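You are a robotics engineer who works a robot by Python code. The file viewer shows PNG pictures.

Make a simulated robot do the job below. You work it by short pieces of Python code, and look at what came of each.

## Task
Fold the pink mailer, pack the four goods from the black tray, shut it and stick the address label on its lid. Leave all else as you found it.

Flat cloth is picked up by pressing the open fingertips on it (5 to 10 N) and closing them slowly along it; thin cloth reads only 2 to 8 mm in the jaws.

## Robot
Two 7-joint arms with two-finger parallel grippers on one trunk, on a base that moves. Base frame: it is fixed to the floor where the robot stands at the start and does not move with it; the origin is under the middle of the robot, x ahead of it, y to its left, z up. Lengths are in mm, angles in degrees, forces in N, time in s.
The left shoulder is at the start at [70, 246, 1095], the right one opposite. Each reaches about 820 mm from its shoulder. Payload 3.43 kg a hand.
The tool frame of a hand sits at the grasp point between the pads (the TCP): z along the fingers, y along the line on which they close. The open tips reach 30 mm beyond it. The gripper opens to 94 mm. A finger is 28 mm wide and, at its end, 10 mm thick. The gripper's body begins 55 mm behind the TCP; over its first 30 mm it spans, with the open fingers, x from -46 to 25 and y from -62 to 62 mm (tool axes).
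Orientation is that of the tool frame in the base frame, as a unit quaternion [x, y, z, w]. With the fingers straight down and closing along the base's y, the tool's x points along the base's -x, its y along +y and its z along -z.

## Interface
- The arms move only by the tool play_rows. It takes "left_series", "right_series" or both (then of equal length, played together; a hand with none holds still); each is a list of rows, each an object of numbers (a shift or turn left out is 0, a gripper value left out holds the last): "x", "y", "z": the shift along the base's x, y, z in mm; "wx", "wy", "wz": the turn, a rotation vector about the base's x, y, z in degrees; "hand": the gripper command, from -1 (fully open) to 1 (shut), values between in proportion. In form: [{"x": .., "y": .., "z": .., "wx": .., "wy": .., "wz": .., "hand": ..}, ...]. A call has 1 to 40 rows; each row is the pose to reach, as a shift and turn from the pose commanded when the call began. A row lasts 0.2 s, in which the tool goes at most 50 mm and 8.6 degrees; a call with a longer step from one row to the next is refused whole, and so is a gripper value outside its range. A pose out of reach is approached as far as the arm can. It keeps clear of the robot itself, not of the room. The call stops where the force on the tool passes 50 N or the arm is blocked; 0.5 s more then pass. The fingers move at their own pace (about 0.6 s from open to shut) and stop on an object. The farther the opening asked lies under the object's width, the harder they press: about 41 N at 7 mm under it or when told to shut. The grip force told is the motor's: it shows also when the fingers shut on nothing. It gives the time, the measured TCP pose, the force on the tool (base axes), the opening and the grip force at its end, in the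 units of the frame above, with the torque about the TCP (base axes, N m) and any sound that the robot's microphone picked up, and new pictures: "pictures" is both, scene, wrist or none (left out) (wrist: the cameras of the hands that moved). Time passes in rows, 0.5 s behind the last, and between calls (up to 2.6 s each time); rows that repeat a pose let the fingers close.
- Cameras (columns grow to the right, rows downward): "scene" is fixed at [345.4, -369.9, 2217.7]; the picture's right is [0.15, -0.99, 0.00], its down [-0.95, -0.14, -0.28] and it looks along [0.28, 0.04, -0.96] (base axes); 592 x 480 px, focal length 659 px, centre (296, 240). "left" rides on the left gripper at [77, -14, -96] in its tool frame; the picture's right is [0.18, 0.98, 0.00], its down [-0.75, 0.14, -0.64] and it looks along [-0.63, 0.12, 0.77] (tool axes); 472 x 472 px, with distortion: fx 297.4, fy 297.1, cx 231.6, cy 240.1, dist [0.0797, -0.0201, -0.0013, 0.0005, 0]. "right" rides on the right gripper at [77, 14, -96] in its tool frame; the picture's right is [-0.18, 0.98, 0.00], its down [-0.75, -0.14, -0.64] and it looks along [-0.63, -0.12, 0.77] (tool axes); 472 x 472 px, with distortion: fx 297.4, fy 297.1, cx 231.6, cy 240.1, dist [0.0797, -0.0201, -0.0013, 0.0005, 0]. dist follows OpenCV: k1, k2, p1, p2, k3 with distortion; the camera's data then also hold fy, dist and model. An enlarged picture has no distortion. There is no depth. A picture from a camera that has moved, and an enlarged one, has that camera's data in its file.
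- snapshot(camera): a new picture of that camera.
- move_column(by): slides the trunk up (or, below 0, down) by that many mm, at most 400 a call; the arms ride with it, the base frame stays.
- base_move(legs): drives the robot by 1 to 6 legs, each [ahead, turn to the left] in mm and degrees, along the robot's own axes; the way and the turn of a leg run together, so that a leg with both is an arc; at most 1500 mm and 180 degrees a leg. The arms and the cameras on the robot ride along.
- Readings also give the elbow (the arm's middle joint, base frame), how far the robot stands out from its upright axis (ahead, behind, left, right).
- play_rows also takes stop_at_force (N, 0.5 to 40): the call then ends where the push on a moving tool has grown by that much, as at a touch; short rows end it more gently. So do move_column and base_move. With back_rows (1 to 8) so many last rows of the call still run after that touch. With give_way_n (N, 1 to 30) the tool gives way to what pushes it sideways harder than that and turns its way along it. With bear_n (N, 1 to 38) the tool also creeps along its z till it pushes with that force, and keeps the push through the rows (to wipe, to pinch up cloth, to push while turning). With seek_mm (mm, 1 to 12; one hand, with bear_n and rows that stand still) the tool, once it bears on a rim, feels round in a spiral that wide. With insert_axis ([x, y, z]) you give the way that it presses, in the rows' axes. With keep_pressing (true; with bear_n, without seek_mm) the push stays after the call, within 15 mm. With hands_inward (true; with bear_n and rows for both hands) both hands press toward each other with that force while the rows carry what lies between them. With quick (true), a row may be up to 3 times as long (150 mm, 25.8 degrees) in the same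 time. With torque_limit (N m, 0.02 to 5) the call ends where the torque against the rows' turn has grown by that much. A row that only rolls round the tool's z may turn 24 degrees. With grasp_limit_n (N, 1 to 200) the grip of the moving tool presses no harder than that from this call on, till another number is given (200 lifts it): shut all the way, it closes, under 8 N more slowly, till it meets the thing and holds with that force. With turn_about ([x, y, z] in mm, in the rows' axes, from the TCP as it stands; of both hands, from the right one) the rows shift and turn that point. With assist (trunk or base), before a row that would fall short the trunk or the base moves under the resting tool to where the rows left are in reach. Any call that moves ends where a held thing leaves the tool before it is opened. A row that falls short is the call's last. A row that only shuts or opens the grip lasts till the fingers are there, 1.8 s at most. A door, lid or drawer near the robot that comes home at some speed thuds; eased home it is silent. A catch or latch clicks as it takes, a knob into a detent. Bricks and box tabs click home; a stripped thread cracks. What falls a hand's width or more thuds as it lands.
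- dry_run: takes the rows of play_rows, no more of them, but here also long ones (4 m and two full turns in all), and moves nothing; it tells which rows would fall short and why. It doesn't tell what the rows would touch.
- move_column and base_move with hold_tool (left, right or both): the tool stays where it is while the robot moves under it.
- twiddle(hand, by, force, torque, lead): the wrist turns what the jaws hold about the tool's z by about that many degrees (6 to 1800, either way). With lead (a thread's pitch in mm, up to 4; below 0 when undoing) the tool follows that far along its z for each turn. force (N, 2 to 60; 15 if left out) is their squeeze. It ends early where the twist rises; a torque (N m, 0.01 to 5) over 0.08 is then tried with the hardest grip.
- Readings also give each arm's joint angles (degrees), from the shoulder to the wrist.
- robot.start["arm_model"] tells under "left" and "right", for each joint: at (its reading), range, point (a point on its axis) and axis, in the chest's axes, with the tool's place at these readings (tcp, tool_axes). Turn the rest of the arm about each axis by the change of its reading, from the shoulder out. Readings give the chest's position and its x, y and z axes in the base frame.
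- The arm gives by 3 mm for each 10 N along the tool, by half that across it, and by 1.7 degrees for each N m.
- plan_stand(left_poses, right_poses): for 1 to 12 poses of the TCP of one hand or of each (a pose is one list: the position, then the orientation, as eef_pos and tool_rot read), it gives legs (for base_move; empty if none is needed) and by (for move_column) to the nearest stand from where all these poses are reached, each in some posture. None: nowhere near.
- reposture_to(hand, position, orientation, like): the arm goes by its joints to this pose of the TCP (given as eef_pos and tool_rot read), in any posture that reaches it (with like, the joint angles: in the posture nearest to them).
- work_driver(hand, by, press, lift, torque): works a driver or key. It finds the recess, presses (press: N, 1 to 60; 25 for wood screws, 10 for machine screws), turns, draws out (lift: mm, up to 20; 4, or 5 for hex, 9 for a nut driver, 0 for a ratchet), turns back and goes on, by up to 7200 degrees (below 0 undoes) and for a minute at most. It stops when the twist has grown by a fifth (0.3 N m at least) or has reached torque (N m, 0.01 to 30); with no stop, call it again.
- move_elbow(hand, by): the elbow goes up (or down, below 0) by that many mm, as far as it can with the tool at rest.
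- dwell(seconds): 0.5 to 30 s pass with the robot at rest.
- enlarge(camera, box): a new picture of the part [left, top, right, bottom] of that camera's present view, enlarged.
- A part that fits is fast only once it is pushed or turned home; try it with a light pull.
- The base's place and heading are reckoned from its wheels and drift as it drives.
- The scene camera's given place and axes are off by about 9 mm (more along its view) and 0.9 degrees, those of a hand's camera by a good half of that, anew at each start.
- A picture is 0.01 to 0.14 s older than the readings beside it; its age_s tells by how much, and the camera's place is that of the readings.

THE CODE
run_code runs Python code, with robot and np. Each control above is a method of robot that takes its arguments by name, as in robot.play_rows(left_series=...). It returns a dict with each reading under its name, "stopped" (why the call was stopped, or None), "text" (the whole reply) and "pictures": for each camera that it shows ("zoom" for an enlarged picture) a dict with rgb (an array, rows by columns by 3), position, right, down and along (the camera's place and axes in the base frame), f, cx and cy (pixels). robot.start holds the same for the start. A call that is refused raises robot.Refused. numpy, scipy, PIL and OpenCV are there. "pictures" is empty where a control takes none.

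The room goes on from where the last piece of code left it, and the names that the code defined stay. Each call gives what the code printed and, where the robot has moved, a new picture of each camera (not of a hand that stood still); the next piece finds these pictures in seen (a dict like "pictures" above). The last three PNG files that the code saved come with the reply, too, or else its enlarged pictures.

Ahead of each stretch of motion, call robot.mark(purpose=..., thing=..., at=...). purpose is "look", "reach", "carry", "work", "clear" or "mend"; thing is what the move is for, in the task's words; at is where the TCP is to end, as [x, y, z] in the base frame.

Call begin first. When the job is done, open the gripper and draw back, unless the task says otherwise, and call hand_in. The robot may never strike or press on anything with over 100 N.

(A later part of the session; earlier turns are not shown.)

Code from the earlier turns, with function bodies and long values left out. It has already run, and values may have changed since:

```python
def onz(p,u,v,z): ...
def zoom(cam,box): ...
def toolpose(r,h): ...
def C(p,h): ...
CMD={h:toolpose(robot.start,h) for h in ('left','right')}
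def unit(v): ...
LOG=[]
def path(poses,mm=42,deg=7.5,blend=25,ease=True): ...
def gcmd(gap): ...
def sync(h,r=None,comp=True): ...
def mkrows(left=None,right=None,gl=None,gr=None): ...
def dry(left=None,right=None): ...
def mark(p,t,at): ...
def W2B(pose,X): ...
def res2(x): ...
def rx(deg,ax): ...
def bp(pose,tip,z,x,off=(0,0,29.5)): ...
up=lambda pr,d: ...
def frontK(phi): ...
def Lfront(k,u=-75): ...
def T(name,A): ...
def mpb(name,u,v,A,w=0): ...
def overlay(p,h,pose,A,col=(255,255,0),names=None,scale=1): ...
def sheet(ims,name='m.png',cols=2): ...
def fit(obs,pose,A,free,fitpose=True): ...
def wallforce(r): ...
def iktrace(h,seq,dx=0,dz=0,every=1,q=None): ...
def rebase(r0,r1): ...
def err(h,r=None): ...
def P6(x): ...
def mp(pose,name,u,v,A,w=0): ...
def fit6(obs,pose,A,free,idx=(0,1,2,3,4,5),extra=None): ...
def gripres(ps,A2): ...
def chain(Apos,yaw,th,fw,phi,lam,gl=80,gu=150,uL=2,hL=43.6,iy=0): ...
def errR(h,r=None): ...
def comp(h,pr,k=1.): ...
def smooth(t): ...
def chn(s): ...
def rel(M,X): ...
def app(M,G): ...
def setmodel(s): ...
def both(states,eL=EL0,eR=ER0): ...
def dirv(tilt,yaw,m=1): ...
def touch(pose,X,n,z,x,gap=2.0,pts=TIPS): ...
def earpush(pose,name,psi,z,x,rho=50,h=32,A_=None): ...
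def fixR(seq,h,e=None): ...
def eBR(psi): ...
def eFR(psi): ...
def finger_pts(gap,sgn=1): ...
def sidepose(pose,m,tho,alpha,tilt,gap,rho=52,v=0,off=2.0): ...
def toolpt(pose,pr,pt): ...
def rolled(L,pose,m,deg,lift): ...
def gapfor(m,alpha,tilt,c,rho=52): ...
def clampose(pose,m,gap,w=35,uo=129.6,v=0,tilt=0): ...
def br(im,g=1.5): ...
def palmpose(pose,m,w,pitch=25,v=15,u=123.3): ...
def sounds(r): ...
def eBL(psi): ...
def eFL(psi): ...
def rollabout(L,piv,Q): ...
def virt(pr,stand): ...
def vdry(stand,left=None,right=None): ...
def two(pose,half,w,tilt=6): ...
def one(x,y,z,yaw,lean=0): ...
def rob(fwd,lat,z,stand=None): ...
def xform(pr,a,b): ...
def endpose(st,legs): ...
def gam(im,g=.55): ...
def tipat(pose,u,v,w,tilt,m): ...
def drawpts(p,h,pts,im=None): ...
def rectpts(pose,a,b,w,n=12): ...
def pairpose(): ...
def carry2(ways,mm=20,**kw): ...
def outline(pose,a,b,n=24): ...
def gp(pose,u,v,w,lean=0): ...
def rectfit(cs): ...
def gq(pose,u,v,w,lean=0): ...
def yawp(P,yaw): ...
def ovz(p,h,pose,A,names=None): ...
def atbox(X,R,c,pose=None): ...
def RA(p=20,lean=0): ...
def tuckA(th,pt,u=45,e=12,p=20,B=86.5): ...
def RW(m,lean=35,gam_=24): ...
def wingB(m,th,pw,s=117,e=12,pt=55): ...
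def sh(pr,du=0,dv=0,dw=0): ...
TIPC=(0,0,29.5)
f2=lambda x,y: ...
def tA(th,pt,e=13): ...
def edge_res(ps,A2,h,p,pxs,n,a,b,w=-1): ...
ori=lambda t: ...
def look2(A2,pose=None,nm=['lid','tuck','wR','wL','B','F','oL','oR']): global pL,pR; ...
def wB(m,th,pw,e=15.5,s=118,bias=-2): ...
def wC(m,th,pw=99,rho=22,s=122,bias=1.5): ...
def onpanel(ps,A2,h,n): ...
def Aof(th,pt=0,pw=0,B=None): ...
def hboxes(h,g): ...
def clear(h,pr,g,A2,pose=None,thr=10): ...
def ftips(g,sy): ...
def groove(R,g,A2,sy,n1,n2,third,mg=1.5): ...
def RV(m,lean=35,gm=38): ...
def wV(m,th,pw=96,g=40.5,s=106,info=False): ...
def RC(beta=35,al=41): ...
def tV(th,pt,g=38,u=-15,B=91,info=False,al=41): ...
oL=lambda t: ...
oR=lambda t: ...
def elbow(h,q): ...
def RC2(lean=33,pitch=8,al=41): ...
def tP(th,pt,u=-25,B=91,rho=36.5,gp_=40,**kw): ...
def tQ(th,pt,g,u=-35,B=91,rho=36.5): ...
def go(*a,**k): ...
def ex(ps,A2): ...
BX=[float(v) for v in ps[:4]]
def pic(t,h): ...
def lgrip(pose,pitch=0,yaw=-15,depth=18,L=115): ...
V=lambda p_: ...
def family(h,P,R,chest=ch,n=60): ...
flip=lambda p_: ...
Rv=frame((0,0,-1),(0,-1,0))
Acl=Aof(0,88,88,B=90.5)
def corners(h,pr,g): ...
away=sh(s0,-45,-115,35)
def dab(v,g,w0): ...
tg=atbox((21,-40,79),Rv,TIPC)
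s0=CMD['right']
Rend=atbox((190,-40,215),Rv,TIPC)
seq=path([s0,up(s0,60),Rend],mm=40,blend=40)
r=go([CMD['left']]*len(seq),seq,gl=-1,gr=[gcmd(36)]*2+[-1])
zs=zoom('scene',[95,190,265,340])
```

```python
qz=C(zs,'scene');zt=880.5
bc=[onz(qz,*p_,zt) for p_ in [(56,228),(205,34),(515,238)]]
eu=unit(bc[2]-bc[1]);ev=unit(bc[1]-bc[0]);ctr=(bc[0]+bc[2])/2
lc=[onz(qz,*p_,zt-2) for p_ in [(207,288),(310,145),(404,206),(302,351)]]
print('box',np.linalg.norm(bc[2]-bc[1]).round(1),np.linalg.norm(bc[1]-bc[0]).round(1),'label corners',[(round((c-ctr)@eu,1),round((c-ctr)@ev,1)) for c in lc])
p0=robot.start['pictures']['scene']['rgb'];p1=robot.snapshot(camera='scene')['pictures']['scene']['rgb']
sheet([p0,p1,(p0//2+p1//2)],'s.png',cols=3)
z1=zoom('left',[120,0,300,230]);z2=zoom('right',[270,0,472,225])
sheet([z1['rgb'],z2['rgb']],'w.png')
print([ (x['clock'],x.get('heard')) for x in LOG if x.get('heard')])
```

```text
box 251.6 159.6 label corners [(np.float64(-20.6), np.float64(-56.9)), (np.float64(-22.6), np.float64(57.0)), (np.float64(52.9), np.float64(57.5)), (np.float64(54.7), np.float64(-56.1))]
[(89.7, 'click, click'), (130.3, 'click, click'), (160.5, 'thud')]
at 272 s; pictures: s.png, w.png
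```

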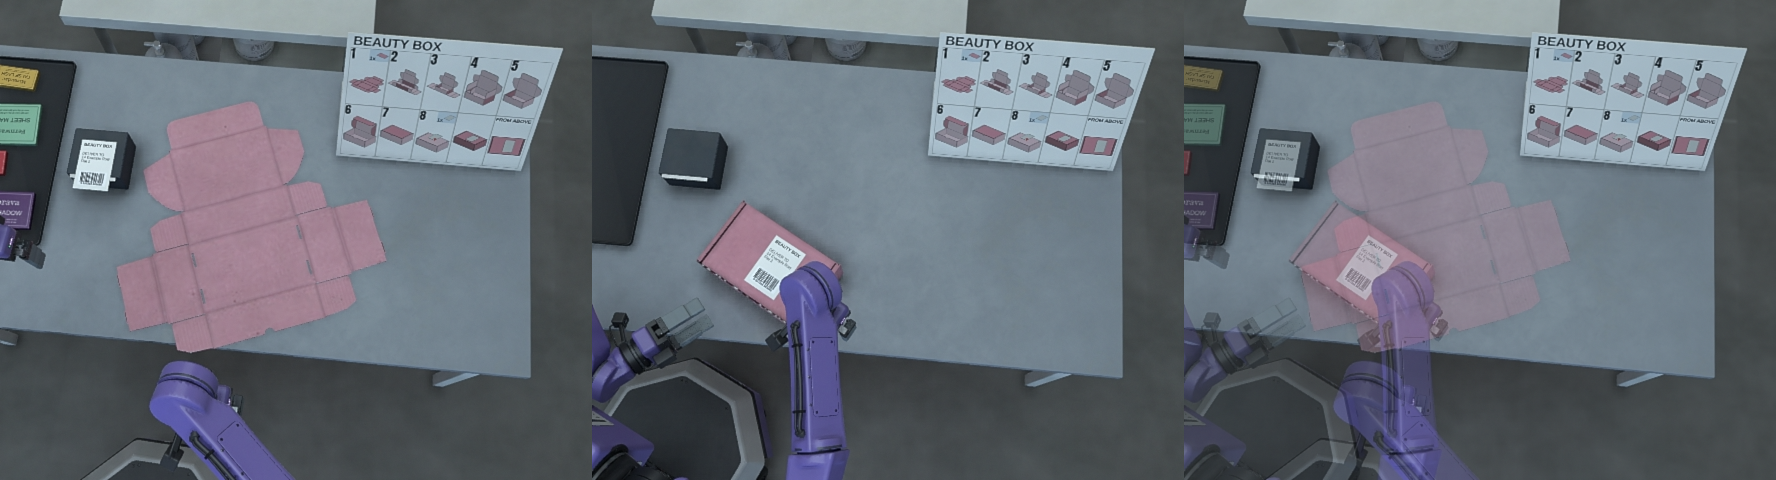

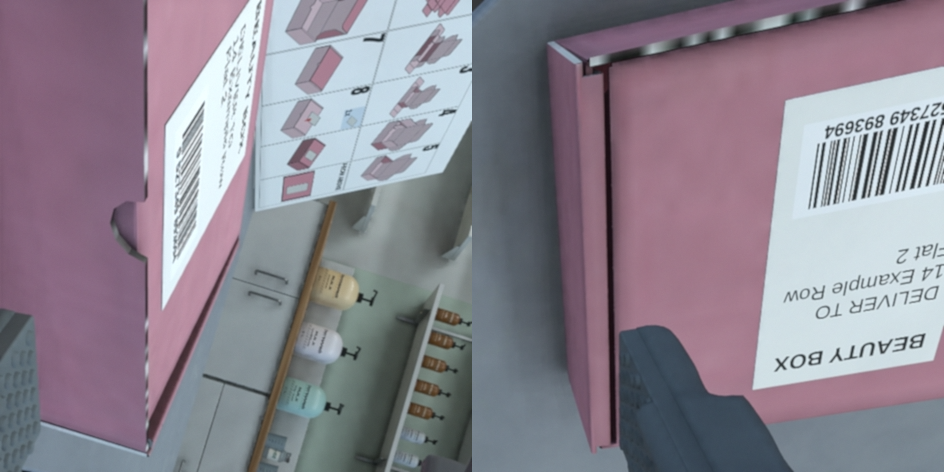

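Request:
hand_in()

```text
Handed in.
```

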